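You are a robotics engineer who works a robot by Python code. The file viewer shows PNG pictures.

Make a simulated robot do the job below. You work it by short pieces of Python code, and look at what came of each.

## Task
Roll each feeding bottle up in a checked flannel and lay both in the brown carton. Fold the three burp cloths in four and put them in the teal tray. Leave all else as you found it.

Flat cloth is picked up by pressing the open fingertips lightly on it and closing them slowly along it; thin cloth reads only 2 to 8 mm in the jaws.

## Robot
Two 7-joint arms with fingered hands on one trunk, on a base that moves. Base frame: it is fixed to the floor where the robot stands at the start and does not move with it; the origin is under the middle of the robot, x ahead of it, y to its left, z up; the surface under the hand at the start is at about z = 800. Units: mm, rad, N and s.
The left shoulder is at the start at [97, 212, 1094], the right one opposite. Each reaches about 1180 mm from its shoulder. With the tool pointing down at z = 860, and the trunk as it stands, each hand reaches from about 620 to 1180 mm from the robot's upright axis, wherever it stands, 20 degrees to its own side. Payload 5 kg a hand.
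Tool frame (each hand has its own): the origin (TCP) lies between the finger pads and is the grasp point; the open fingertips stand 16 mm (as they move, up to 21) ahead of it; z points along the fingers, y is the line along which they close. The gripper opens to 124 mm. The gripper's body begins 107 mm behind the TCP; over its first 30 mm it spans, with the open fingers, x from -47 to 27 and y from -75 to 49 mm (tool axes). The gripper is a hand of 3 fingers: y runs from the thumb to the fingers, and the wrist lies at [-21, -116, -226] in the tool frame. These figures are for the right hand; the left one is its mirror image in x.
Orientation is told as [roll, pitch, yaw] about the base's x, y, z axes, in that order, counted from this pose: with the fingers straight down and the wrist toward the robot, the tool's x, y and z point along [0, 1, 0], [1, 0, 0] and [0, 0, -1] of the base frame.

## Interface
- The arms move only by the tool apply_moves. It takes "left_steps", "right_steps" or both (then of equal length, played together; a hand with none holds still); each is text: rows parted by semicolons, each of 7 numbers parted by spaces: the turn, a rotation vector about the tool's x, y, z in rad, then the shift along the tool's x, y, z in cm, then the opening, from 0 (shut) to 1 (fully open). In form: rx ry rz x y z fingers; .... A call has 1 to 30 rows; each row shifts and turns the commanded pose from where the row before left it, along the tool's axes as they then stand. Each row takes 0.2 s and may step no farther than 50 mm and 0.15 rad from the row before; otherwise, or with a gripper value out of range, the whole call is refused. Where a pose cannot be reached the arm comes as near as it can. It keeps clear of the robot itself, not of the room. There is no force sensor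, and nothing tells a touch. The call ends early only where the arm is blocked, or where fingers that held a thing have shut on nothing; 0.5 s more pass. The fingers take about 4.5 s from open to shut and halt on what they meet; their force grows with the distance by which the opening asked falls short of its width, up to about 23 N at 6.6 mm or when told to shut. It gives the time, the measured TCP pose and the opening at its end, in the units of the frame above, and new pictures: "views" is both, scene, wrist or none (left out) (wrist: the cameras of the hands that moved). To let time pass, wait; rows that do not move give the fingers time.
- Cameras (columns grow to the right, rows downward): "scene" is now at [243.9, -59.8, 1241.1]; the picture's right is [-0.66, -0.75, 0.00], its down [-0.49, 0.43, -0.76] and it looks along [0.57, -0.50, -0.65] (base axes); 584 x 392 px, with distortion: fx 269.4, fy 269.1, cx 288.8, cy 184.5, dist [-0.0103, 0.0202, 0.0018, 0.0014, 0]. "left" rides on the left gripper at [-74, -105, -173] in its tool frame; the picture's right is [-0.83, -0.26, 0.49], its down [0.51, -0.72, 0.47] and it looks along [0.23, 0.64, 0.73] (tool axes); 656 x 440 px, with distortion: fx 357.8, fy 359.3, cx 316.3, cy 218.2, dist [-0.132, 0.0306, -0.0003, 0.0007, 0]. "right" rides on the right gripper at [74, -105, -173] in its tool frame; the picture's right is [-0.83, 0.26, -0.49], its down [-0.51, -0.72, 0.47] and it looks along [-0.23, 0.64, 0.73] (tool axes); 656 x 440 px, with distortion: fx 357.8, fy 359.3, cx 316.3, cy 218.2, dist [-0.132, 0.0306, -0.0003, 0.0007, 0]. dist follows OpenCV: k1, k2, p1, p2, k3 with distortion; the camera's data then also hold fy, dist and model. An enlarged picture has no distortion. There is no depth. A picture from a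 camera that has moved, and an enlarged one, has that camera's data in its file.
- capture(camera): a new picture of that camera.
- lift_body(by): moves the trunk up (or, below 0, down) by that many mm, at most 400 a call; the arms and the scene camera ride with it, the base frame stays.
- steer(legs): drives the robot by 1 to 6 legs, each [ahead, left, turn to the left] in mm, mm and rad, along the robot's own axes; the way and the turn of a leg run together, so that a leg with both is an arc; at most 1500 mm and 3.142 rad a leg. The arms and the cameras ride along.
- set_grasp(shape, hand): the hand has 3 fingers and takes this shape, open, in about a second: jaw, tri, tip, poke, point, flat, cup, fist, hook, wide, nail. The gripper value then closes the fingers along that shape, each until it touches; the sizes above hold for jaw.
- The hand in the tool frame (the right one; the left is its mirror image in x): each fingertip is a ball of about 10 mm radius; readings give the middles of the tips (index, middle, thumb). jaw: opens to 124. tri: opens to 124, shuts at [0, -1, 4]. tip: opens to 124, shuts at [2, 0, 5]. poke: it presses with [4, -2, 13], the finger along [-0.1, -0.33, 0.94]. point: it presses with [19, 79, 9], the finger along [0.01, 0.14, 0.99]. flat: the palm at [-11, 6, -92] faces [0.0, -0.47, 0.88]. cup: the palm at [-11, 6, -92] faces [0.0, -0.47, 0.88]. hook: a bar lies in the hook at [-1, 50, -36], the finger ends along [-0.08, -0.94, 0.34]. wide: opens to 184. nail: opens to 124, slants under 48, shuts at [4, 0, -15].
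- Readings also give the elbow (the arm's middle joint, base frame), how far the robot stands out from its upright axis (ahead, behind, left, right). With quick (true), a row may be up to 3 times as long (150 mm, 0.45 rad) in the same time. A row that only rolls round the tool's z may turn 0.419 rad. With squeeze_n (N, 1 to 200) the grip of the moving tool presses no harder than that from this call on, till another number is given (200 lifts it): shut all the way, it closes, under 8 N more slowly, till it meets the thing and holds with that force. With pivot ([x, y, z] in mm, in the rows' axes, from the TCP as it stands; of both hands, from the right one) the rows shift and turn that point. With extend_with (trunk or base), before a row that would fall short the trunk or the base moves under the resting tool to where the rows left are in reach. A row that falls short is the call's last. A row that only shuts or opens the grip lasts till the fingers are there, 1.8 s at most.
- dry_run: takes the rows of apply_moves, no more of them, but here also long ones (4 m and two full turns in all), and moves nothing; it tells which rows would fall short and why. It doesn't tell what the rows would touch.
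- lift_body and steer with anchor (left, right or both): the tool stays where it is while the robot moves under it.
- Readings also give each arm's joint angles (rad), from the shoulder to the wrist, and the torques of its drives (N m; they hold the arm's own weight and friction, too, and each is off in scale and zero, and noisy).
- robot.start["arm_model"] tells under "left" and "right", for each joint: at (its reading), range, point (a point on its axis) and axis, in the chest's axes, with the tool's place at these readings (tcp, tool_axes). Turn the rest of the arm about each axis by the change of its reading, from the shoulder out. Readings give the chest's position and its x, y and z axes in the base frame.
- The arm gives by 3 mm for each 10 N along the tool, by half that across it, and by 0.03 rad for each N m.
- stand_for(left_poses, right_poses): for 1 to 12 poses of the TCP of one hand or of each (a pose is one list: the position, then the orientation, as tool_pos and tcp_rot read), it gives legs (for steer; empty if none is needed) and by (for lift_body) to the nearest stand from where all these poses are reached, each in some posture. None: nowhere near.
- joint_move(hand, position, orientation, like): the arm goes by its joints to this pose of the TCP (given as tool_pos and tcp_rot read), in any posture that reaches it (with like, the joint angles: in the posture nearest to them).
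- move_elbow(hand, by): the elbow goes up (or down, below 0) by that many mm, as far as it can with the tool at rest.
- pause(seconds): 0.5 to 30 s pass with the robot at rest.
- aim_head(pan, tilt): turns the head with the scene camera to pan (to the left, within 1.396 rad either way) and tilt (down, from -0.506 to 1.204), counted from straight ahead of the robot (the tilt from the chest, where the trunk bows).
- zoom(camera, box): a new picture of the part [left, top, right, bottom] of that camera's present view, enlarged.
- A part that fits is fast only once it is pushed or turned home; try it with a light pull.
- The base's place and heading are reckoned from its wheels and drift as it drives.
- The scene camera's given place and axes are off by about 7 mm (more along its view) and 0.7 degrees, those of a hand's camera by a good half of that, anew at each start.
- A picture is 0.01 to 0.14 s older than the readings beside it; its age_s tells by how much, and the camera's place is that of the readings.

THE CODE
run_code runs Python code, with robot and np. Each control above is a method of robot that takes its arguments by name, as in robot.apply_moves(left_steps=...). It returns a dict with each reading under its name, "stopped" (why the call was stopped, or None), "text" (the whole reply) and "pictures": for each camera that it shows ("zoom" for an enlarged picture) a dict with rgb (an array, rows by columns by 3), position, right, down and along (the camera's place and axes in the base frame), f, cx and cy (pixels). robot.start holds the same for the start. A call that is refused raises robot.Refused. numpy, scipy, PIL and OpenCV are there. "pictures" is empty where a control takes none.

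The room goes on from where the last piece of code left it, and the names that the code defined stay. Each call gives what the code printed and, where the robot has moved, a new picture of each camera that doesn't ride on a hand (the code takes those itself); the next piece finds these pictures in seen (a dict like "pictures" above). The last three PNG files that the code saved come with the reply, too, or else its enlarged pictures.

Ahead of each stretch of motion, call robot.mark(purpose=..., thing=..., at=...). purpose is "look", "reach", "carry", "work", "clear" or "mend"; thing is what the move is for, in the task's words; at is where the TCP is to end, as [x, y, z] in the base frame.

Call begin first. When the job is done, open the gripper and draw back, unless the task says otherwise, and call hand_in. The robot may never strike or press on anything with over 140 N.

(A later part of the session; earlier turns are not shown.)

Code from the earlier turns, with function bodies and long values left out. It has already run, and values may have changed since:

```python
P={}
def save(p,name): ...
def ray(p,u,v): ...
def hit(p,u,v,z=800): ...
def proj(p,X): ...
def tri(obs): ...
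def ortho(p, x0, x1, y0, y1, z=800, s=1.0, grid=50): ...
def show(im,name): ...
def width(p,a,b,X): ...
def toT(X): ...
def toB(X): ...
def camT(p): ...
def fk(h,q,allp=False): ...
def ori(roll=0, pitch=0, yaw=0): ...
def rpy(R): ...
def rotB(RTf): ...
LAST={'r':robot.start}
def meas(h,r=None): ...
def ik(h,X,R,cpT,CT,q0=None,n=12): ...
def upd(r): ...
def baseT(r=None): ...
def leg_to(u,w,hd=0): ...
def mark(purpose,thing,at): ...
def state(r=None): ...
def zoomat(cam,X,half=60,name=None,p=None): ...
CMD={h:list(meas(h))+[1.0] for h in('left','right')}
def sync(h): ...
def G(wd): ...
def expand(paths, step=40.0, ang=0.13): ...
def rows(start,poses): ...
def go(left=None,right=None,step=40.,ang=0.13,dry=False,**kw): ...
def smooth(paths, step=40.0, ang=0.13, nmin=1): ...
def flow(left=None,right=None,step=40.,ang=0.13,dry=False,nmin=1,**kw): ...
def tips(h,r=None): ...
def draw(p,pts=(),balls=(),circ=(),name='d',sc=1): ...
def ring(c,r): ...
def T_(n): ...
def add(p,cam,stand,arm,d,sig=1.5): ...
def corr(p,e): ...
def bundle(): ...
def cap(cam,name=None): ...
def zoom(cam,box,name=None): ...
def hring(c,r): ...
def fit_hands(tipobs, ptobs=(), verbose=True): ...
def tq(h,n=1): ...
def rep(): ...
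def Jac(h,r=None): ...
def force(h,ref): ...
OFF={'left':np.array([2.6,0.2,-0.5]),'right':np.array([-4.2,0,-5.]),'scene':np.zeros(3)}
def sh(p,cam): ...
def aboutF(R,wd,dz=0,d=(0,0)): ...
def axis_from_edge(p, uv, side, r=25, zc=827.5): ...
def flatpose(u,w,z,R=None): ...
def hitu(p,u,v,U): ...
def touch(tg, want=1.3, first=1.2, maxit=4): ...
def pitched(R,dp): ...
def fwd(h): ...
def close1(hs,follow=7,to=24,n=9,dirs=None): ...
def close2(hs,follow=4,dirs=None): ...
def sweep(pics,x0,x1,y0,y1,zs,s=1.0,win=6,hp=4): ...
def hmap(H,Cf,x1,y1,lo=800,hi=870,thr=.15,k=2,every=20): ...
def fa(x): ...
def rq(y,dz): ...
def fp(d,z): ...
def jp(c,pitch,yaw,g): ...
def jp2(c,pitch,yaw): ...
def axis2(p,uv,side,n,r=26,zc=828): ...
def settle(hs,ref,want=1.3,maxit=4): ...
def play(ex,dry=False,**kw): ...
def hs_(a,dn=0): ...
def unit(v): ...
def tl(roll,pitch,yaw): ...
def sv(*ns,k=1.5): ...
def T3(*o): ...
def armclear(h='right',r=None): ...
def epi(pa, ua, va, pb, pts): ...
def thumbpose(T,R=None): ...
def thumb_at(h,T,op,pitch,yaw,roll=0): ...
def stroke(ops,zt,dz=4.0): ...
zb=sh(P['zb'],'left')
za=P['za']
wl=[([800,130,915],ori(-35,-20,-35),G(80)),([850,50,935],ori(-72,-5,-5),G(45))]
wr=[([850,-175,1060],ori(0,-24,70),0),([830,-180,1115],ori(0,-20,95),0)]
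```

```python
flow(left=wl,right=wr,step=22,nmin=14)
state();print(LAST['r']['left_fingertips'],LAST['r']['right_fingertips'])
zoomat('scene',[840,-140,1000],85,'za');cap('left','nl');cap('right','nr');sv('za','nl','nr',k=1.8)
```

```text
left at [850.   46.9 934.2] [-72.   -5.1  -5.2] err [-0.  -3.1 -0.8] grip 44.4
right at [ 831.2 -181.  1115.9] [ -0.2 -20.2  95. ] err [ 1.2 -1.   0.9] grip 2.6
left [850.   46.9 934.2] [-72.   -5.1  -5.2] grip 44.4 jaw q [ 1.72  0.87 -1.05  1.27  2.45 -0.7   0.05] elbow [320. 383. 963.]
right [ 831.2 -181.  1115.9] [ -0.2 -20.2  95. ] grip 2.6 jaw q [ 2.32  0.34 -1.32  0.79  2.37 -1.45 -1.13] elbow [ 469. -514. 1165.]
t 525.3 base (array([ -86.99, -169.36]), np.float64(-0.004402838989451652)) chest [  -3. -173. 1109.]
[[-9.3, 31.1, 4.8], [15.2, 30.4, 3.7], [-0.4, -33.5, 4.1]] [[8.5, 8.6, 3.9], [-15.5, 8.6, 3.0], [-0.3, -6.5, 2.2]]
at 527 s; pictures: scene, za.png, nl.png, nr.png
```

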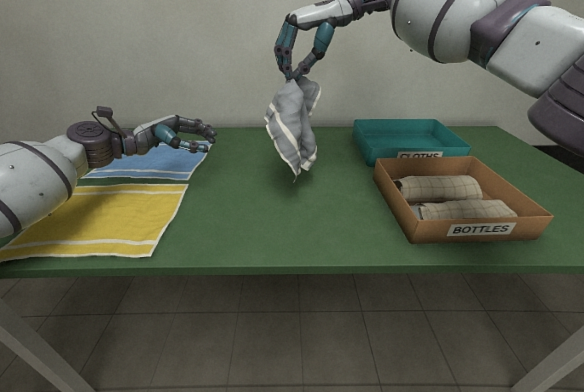

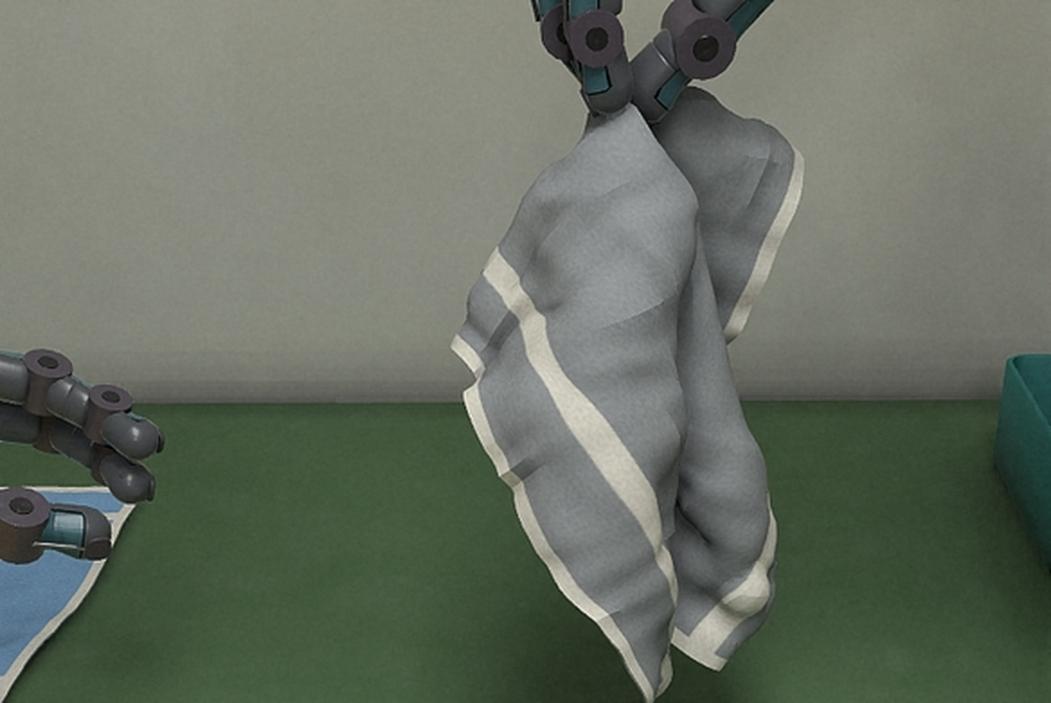

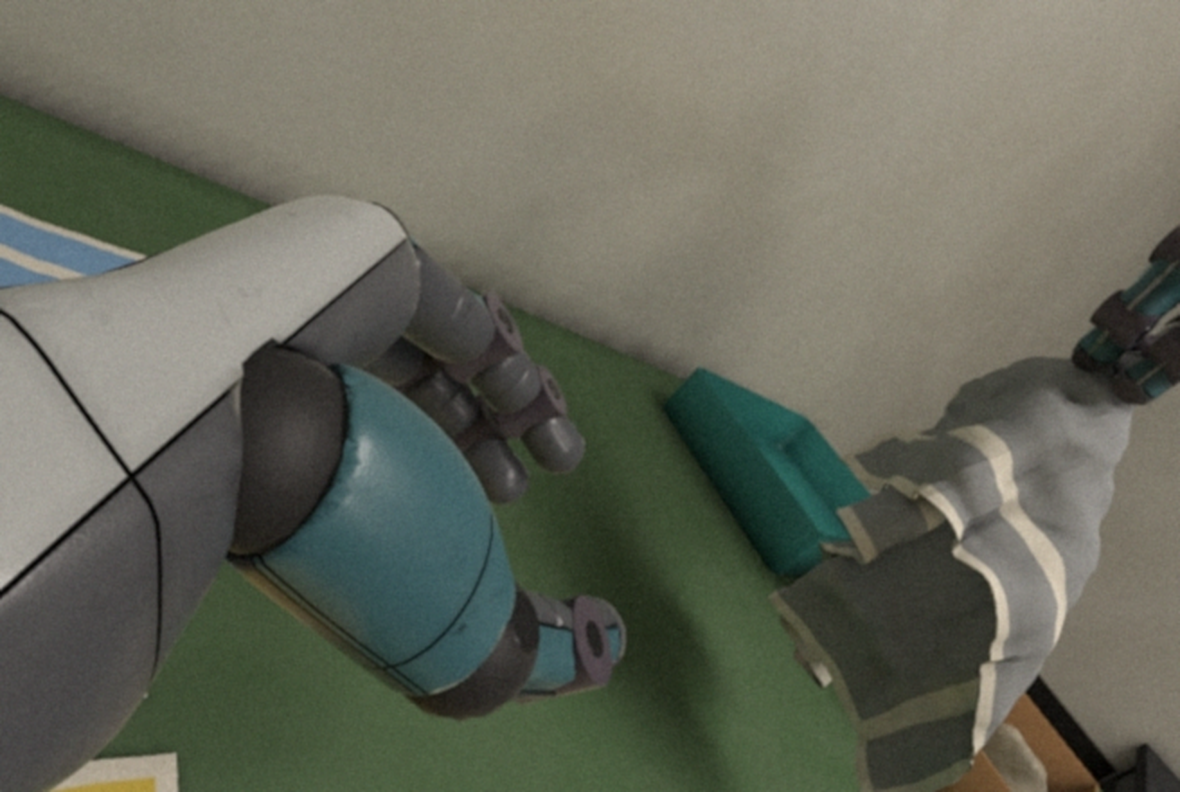

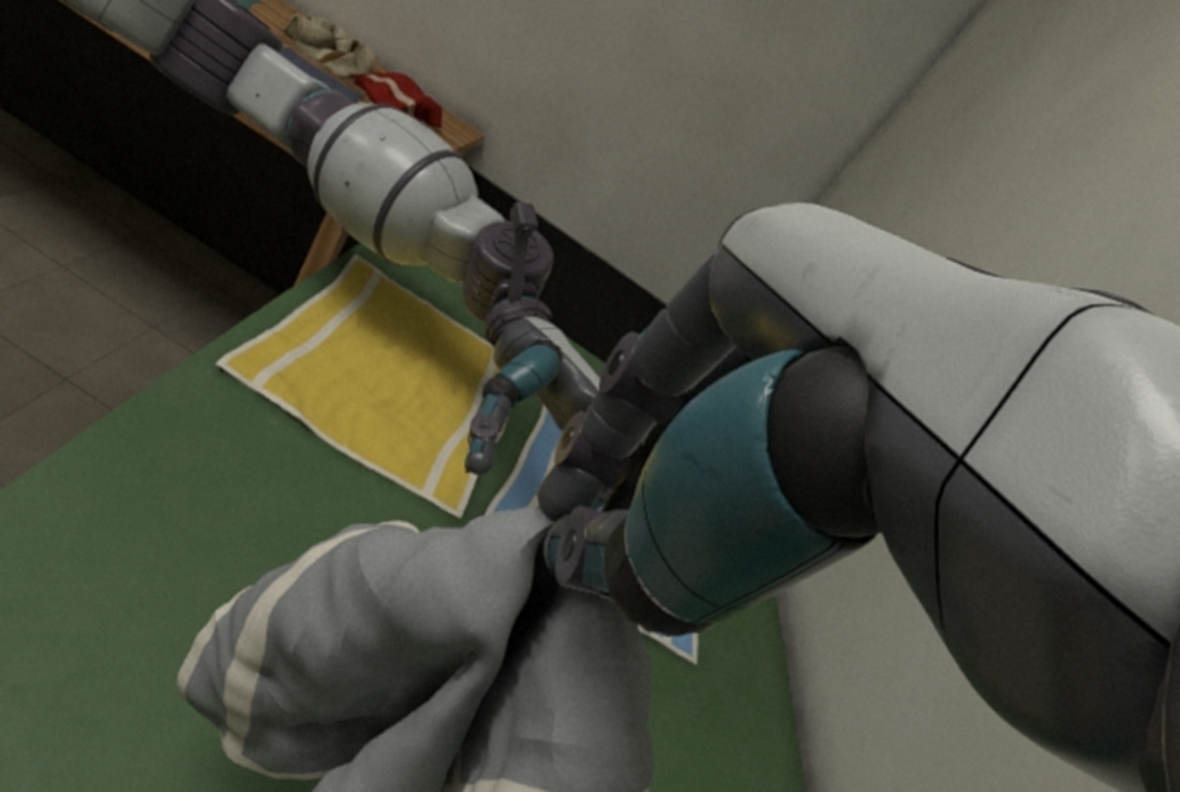

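```python
zoom('scene',[240,95,360,195],'za');zoom('left',[400,230,640,440],'zb');sv('za','zb',k=1.8);print(P['za']['rgb'].shape,P['zb']['rgb'].shape)
```

```text
(391, 584, 3) (444, 656, 3)
at 527 s; pictures: zb.png, za.png, zb.png
```

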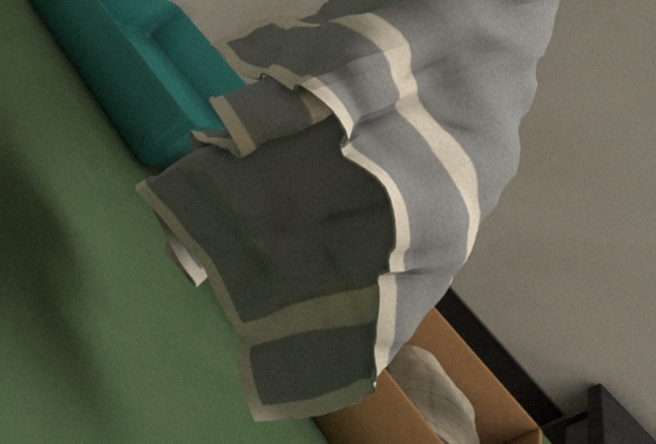

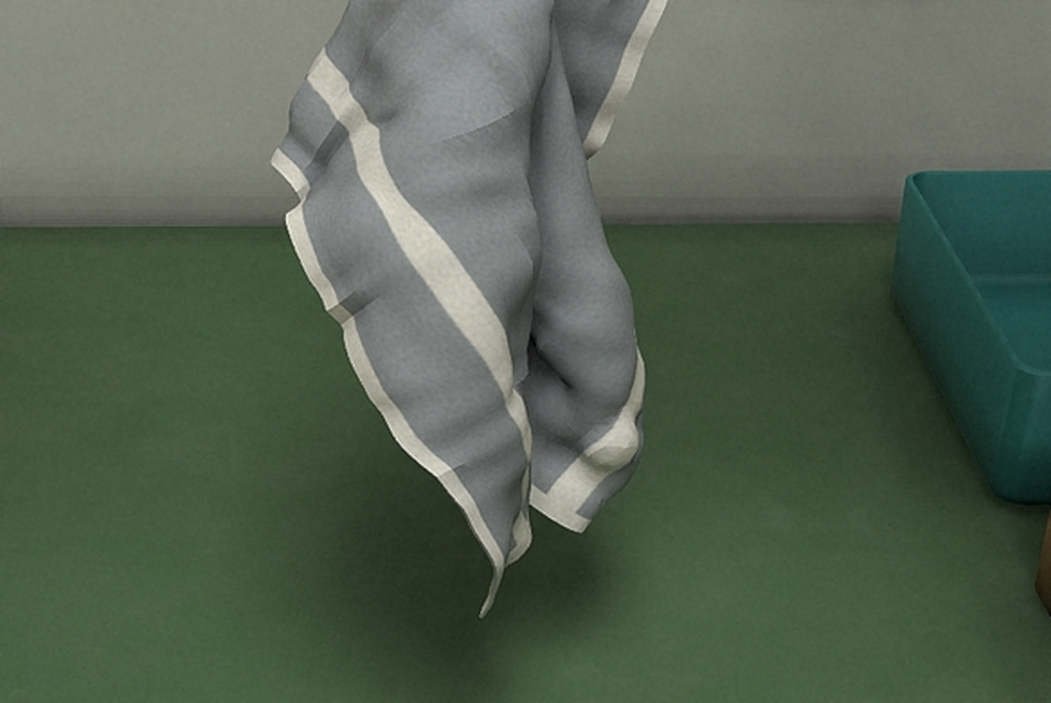

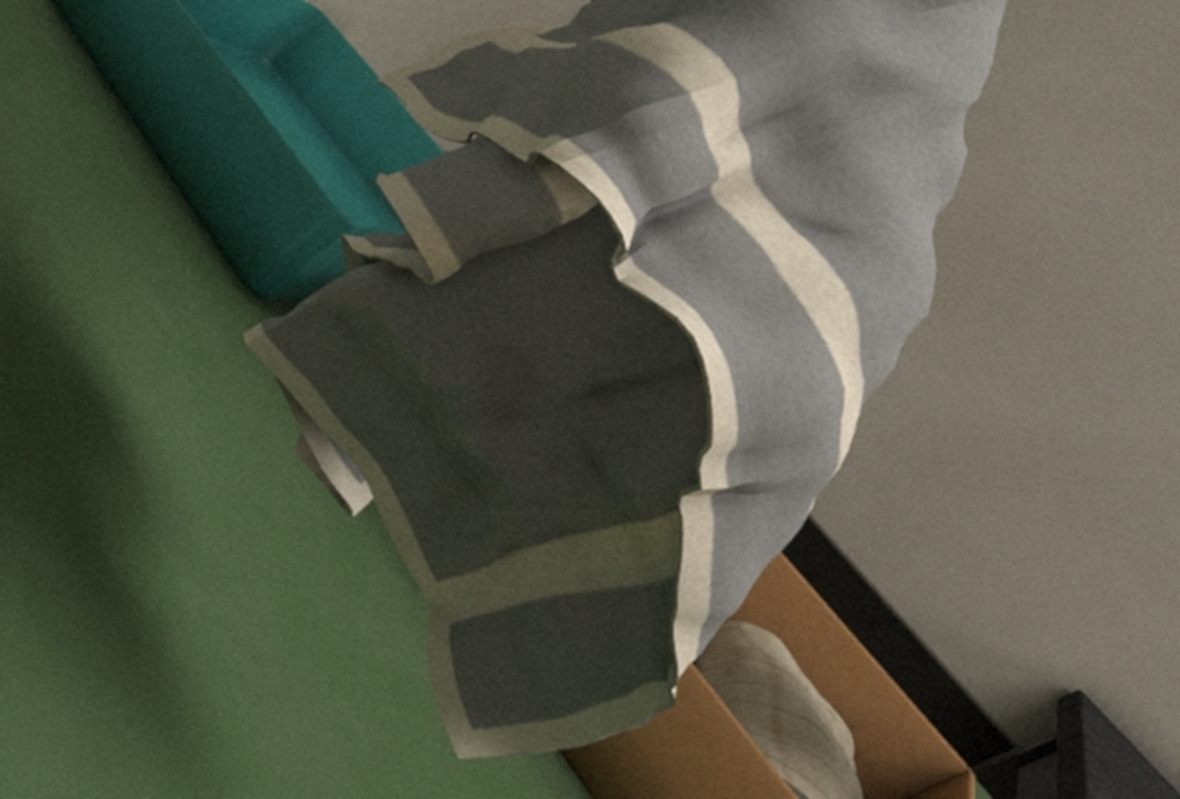

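```python
wl=[([850,25,950],ori(-80,0,0),G(36)),([848,0,960],ori(-86,0,0),G(34))]
wr=[([845,-185,1150],ori(0,-20,50),0),([850,-190,1185],ori(0,-20,5),0)]
flow(left=wl,right=wr,step=22,nmin=16)
state()
zoom('scene',[215,20,365,170],'za');cap('left','nl');zoom('left',[330,230,640,440],'zb');sv('za','zb','nl',k=1.8)
```

```text
left at [847.4  -3.2 959.2] [-85.7   0.   -0.1] err [-0.6 -3.2 -0.8] grip 35.4
right at [ 851.  -191.  1185.9] [ -0.  -19.9   4.9] err [ 1.  -1.   0.9] grip 2.6
left [847.4  -3.2 959.2] [-85.7   0.   -0.1] grip 35.4 jaw q [ 1.61  0.83 -0.94  1.39  2.44 -0.53  0.26] elbow [316. 371. 925.]
right [ 851.  -191.  1185.9] [ -0.  -19.9   4.9] grip 2.6 jaw q [ 2.67  0.49 -1.71  1.5   1.15 -1.11  1.07] elbow [ 406. -579. 1292.]
t 531.1 base (array([ -86.89, -169.33]), np.float64(-0.004402838989451652)) chest [  -3. -173. 1107.]
at 533 s; pictures: scene, za.png, zb.png, nl.png
```

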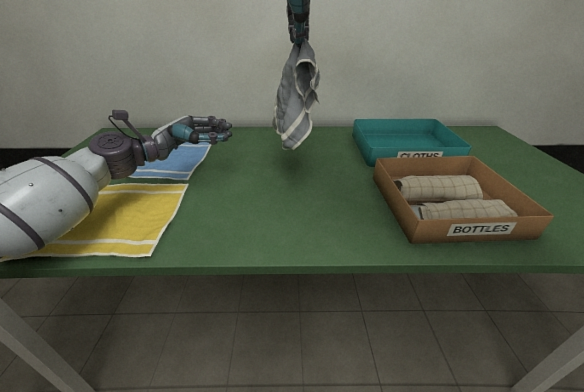

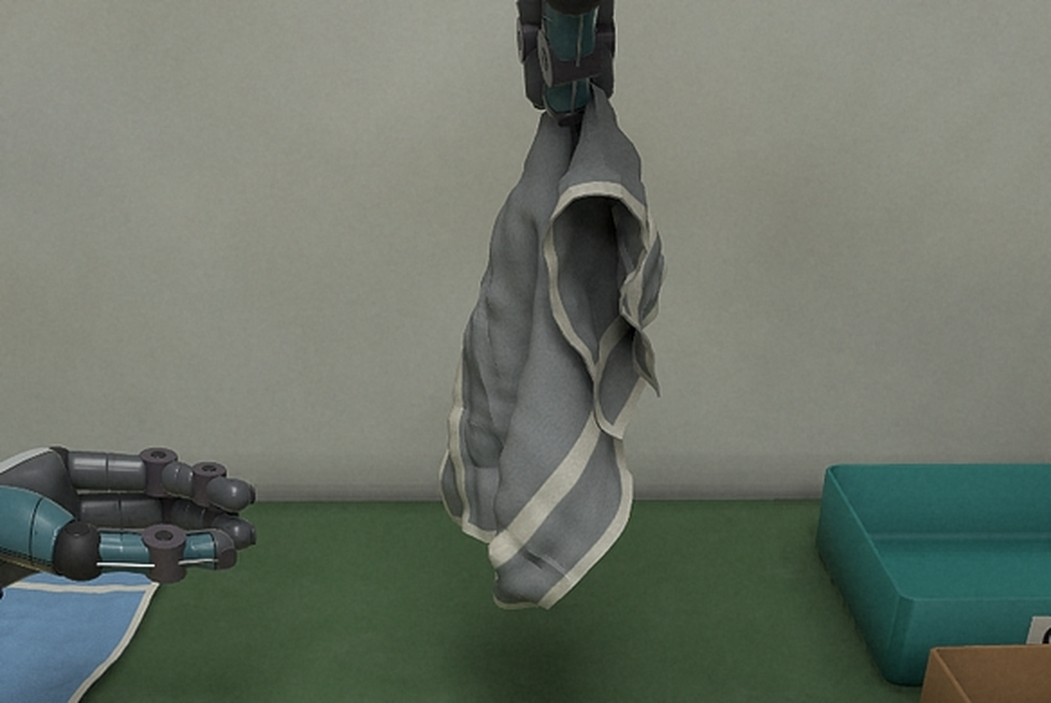

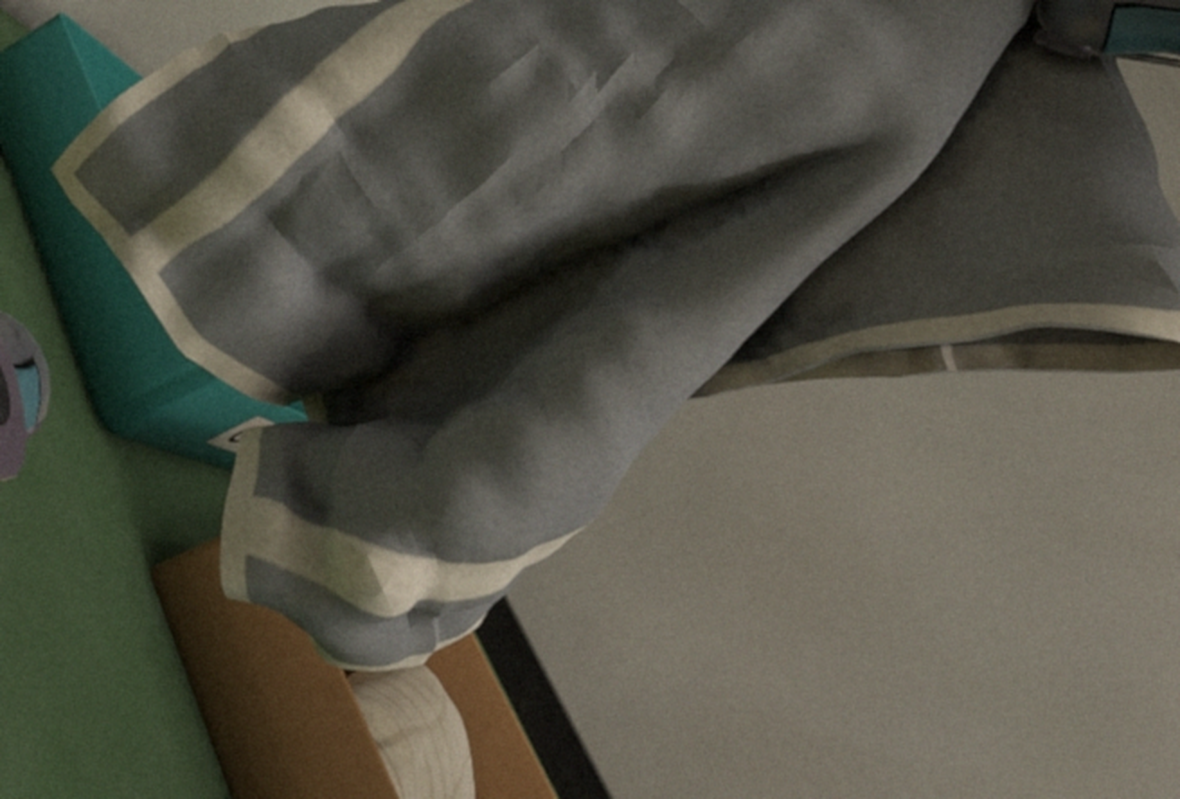

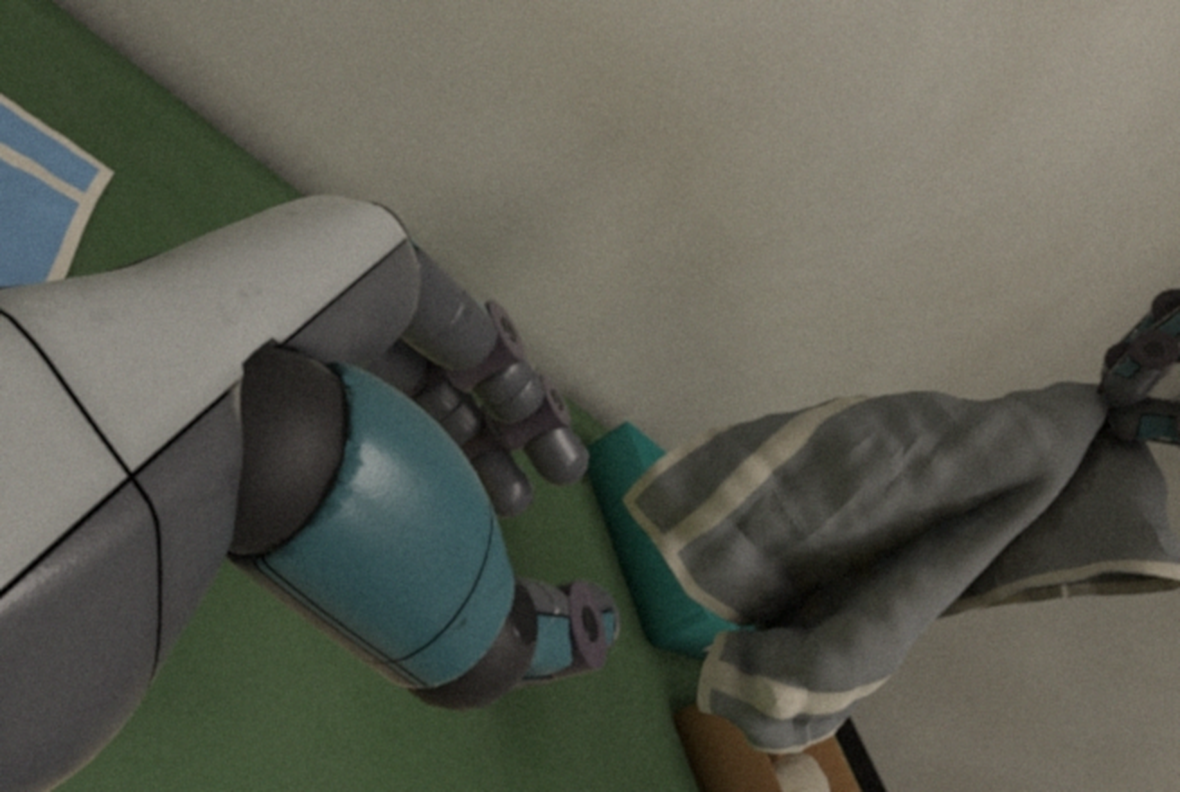

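```python
zb=sh(P['zb'],'left');za=P['za'];k=1.8
zoom('scene',[262,95,312,155],'zd');zd=P['zd'];sv('zd',k=1.8)
cap('right','nr');zoomat('right',[900,-130,950],120,'zc');sv('zc',k=1.8)
for X in ([900,-120,950],[950,-120,930]): print(proj(zd,X)*k)
o,r=ray(zb,52/k,170/k)
print([ ( (o+r*t).round(), (proj(zd,o+r*t)[0]*k).round()) for t in range(280,460,20)])
```

```text
[[331.47 398.28]]
[[344.45 395.04]]
[(array([882., -67., 958.]), array([101., 397.])), (array([892., -84., 952.]), array([177., 405.])), (array([ 902., -100.,  945.]), array([250., 414.])), (array([ 911., -117.,  939.]), array([322., 422.])), (array([ 921., -133.,  933.]), array([391., 430.])), (array([ 930., -149.,  927.]), array([458., 438.])), (array([ 940., -166.,  921.]), array([523., 445.])), (array([ 950., -182.,  914.]), array([587., 452.])), (array([ 959., -199.,  908.]), array([648., 459.]))]
at 534 s; pictures: nr.png, zc.png, zc.png
```

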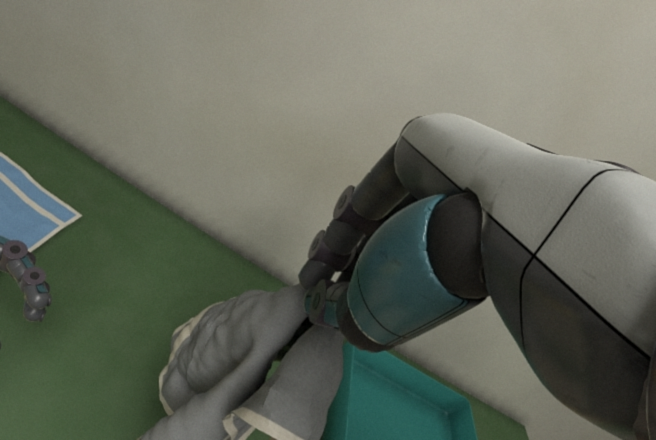

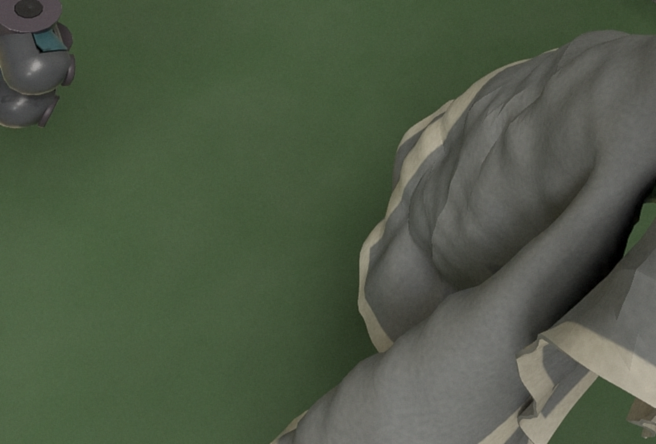

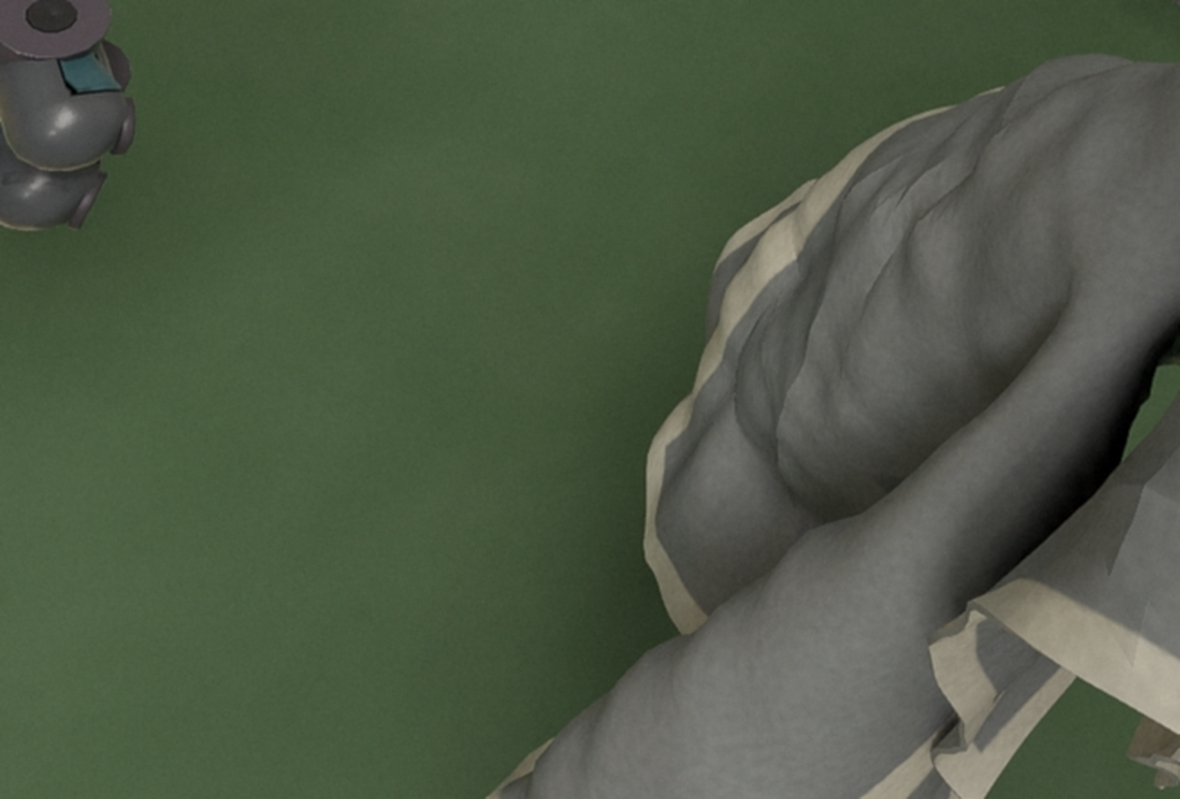

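View /tmp/zd.png

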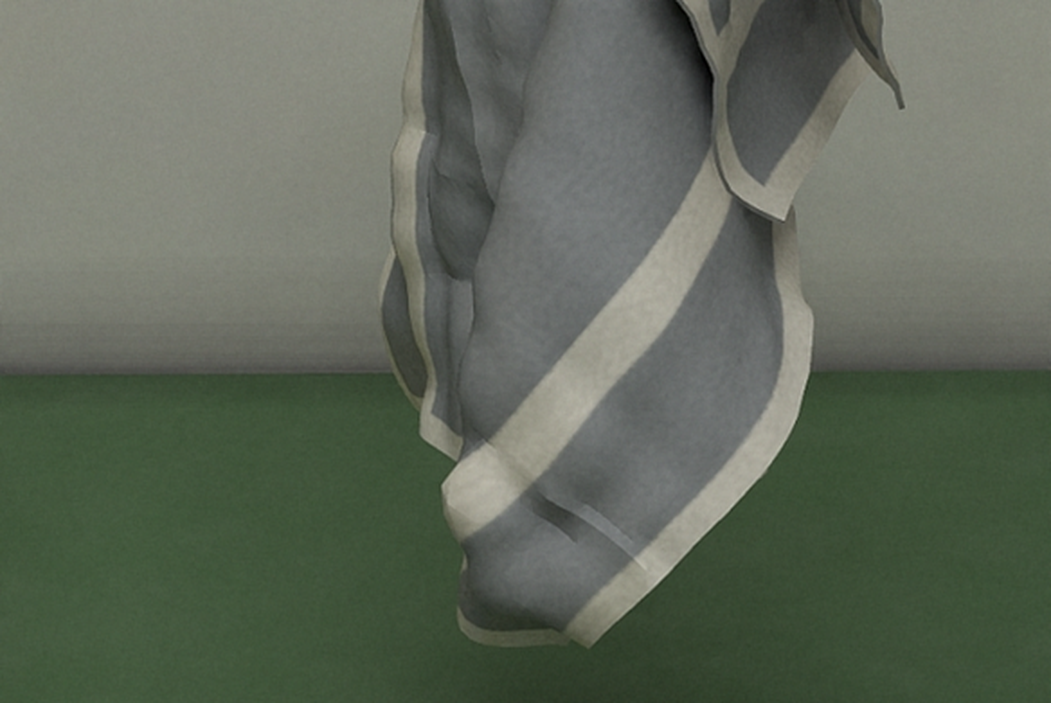

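```python
flow(right=[([830,-180,1200],ori(0,-20,48),0)],nmin=10)
zoom('scene',[235,60,345,170],'za');cap('left','nl');zoom('left',[330,230,640,440],'zb');cap('right','nr');sv('za','zb','nr',k=1.8)
```

```text
right at [ 831.4 -181.1 1201.4] [ -0.2 -20.1  48.2] err [ 1.4 -1.1  1.4] grip 2.6
at 538 s; pictures: scene, za.png, zb.png, nr.png
```

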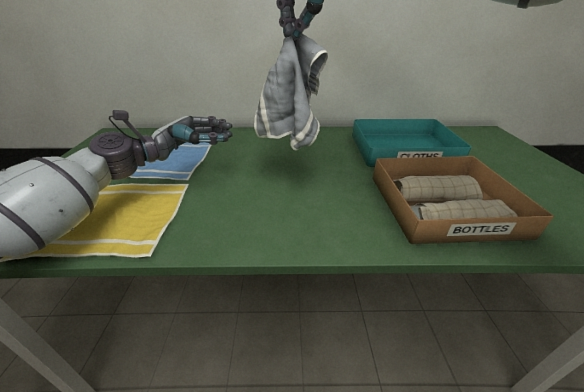

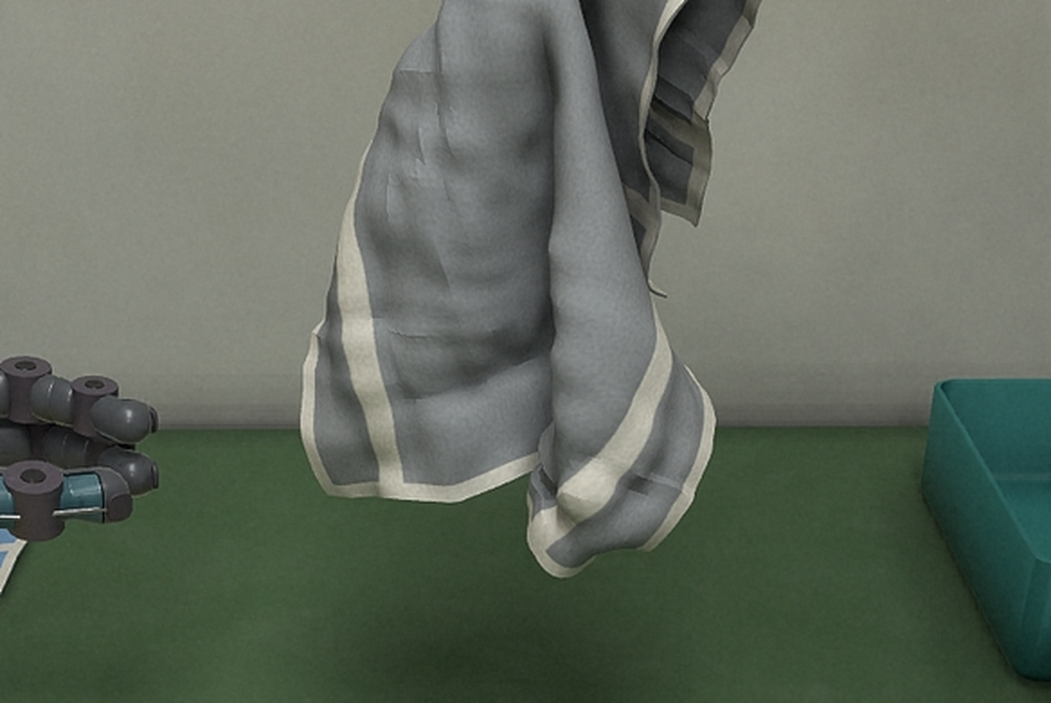

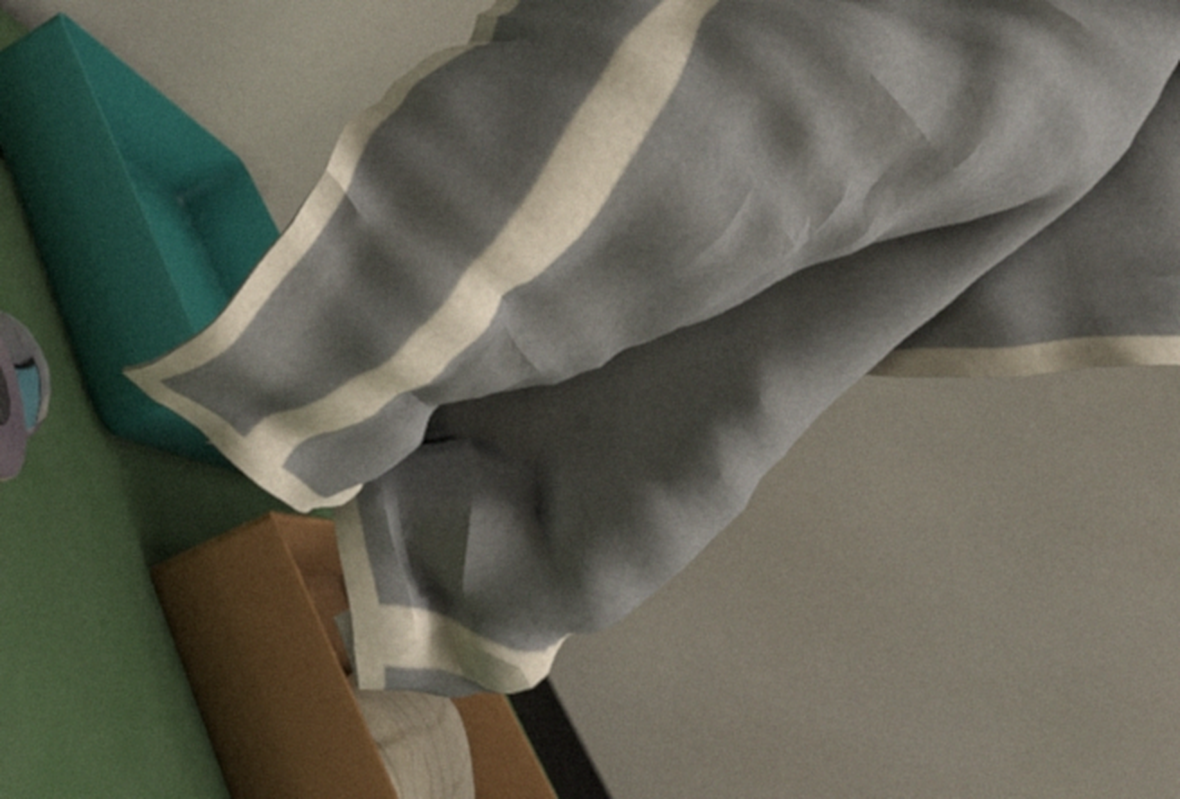

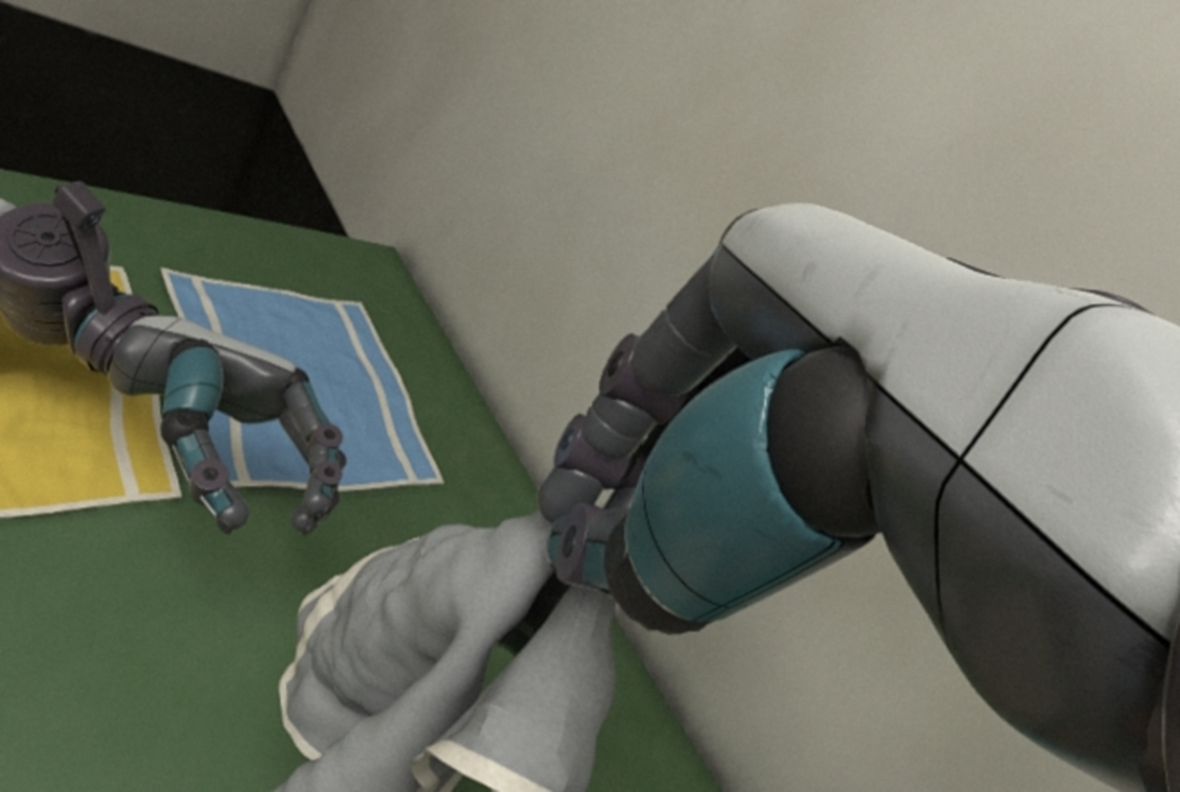

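```python
zb=sh(P['zb'],'left');za=P['za'];k=1.8
print('corner',T3((za,326,495),(zb,124,372)))
print('stripe end',T3((za,392,499),(zb,240,468)))
print('stripe inner',T3((za,379,484),(zb,247,436)),T3((za,403,484),(zb,283,466)))
print('edge kink',T3((za,312,333),(zb,328,170)))
print('edge',epi(za,302,430,zb,[(124,372),(200,335),(250,275),(328,170)])[:2])
print('bottom',T3((za,455,502),(zb,305,512)))
```

```text
corner (array([842.1 , -91.63, 949.81]), [1.6, 1.6])
stripe end (array([ 820.67, -120.31,  957.63]), [1.7, 1.7])
stripe inner (array([ 824.6 , -115.26,  963.08]), [1.0, 1.0]) (array([ 818.19, -125.2 ,  965.56]), [1.4, 1.4])
edge kink (array([ 859.44,  -88.78, 1012.29]), [1.3, 1.3])
edge (array([842.  , -84.14, 979.82]), 0.1)
bottom (array([ 812.  , -145.75,  960.4 ]), [1.6, 1.6])
at 538 s; pictures: none, as the robot has not moved
```

```python
mark('mend','grey burp cloth corner',[831,-100,971])
Rq=ori(-90,0,-30);d=Rq[:,2];print(d)
T=np.array([830,-104,971.])-d*4-OFF['left']+[0.5,3,0.8]
flow(left=[(T-d*60,ori(-88,0,-20),G(36)),(T-d*25,Rq,G(36)),(T,Rq,G(36))],step=18)
print(tips('left')+OFF['left'])
zoomat('scene',[830,-104,971],40,'za');zoomat('left',[830,-104,971],130,'zb');sv('za','zb',k=1.6)
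```

```text
[-0.5  -0.87 -0.  ]
left at [ 828.9 -100.8  970.8] [-89.8   0.2 -30.1] err [-1.  -3.  -1.5] grip 36.2
[[ 853.24 -118.67  978.6 ]
 [ 853.62 -118.67  955.1 ]
 [ 805.1   -89.22  970.37]]
at 540 s; pictures: scene, zb.png, za.png, zb.png
```

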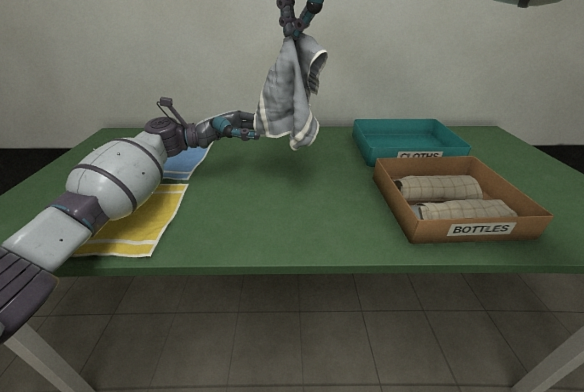

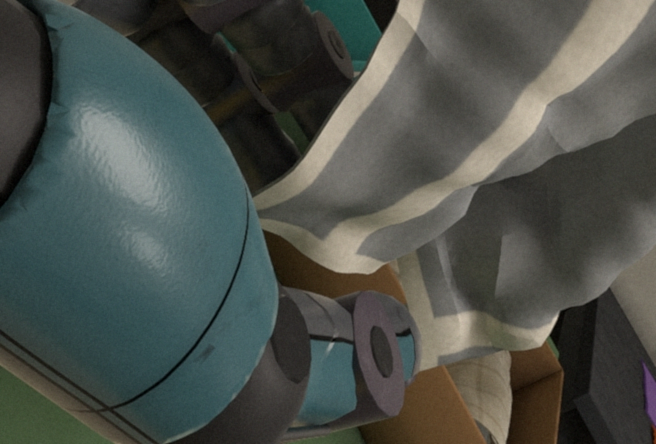

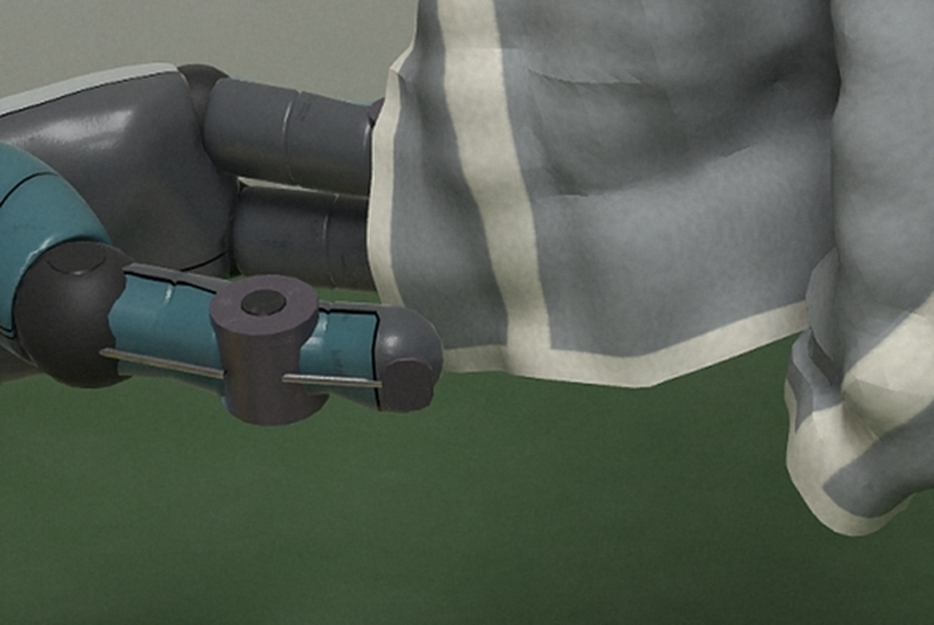

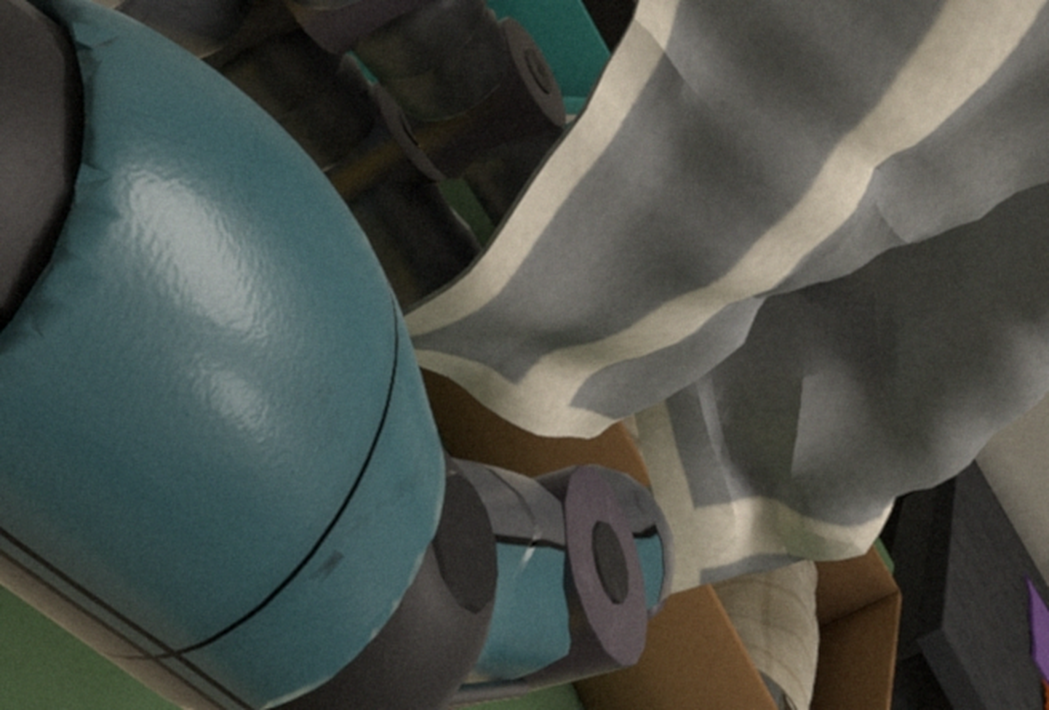

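```python
X=CMD['left'][0].copy()
go(left=[(X+d*3,None,0,8)],squeeze_n=10)
print(LAST['r']['left_fingertips'])
wl=[([830,-85,1050],ori(-75,-5,-20),0),([830,-80,1135],ori(-55,-12,-10),0),([830,-90,1205],ori(-35,-18,-5),0)]
wr=[([830,-245,1185],ori(5,-20,38),0),([830,-285,1145],ori(15,-20,25),0),([830,-265,1085],ori(25,-20,12),0)]
flow(left=wl,right=wr,step=26,squeeze_n=12)
print(LAST['r']['left_fingertips'],armclear())
zoom('scene',[200,0,400,200],'za');sv('za',k=1.8)
```

```text
left at [ 828.4 -103.9  971.1] [-89.8   0.2 -30. ] err [ 0.  -3.6 -1.2] grip 0.0
[[-9.2, 6.6, 6.8], [15.1, 3.8, 6.0], [0.5, -8.6, 5.3]]
left at [ 829.3  -94.7 1203.9] [-35.  -17.9  -5. ] err [-0.7 -4.7 -1.1] grip 0.0
right at [ 830.7 -266.2 1086.7] [ 25.  -19.8  12.3] err [ 0.7 -1.2  1.7] grip 3.2
[[-9.8, 6.1, 6.2], [16.4, 2.5, 5.6], [0.5, -8.6, 5.3]] ([246, 375], array([ 357., -709., 1172.]), array([ 684., -415., 1232.]))
at 549 s; pictures: scene, za.png, za.png
```

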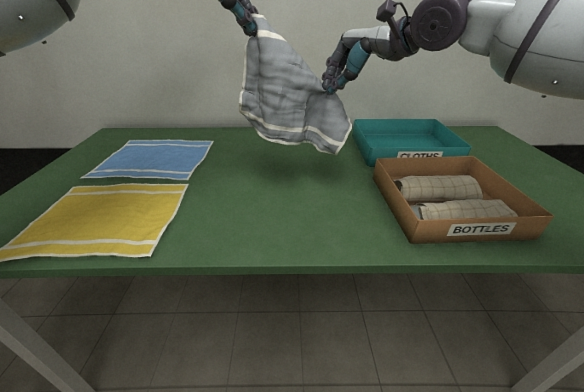

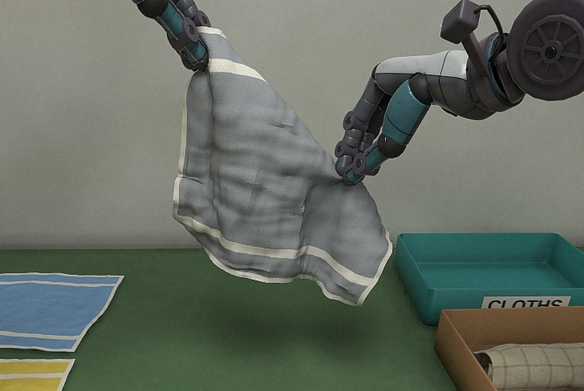

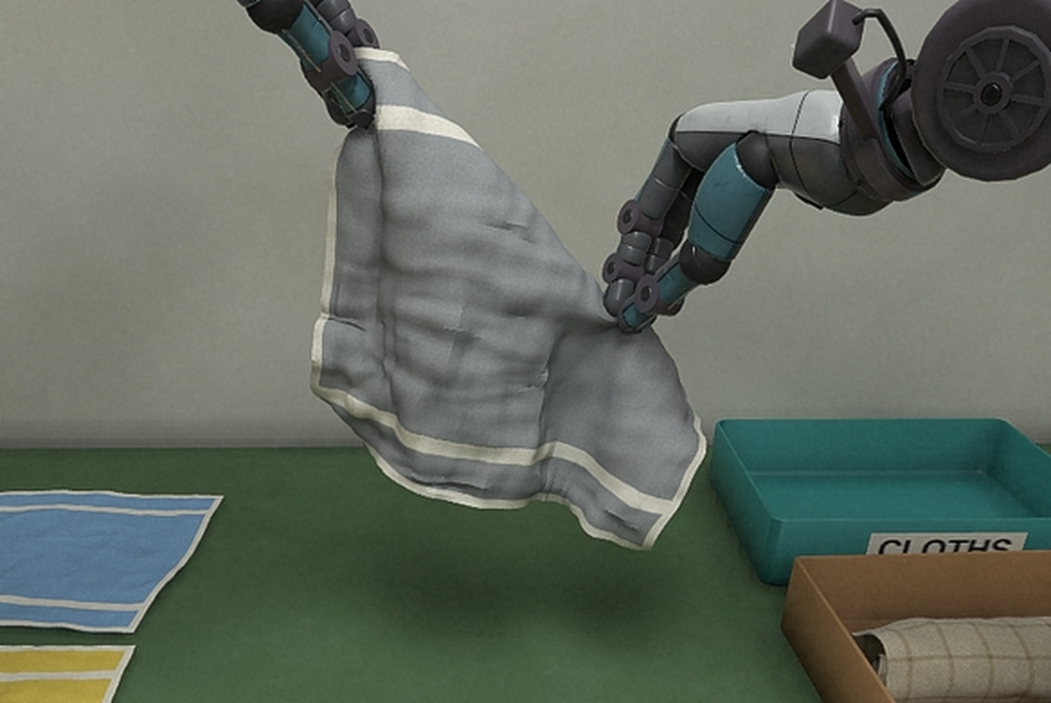

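```python
go(left=[([830,-60,1240],None,0,4)],right=[([830,-185,1075],ori(30,-20,10),0,4)])
go(right=[(None,None,G(30),5)])
flow(right=[([825,-235,1085],ori(45,-12,8),G(36)),([830,-270,1040],ori(70,0,5),G(36))],left=[([830,-45,1260],None,0),([830,-35,1275],None,0)],step=22)
print(armclear())
zoom('scene',[190,20,340,190],'za');cap('right','nr');cap('left','nl');sv('za','nr','nl',k=1.8)
```

```text
left at [ 829.7  -64.7 1238.9] [-35.  -17.9  -5. ] err [-0.3 -4.7 -1.1] grip 0.0
right at [ 830.7 -185.5 1076.8] [ 30.  -20.   10.3] err [ 0.7 -0.5  1.8] grip 3.2
right at [ 830.6 -185.5 1075.4] [ 30.  -20.1  10.3] err [ 0.6 -0.5  0.4] grip 28.7
left at [ 829.3  -38.6 1274.7] [-35. -18.  -5.] err [-0.7 -3.6 -0.3] grip 0.0
right at [ 830.8 -271.2 1041.2] [70.2 -0.1  5. ] err [ 0.8 -1.2  1.2] grip 34.8
([111, 243], array([ 353., -718., 1042.]), array([ 734., -500., 1098.]))
at 561 s; pictures: scene, za.png, nr.png, nl.png
```

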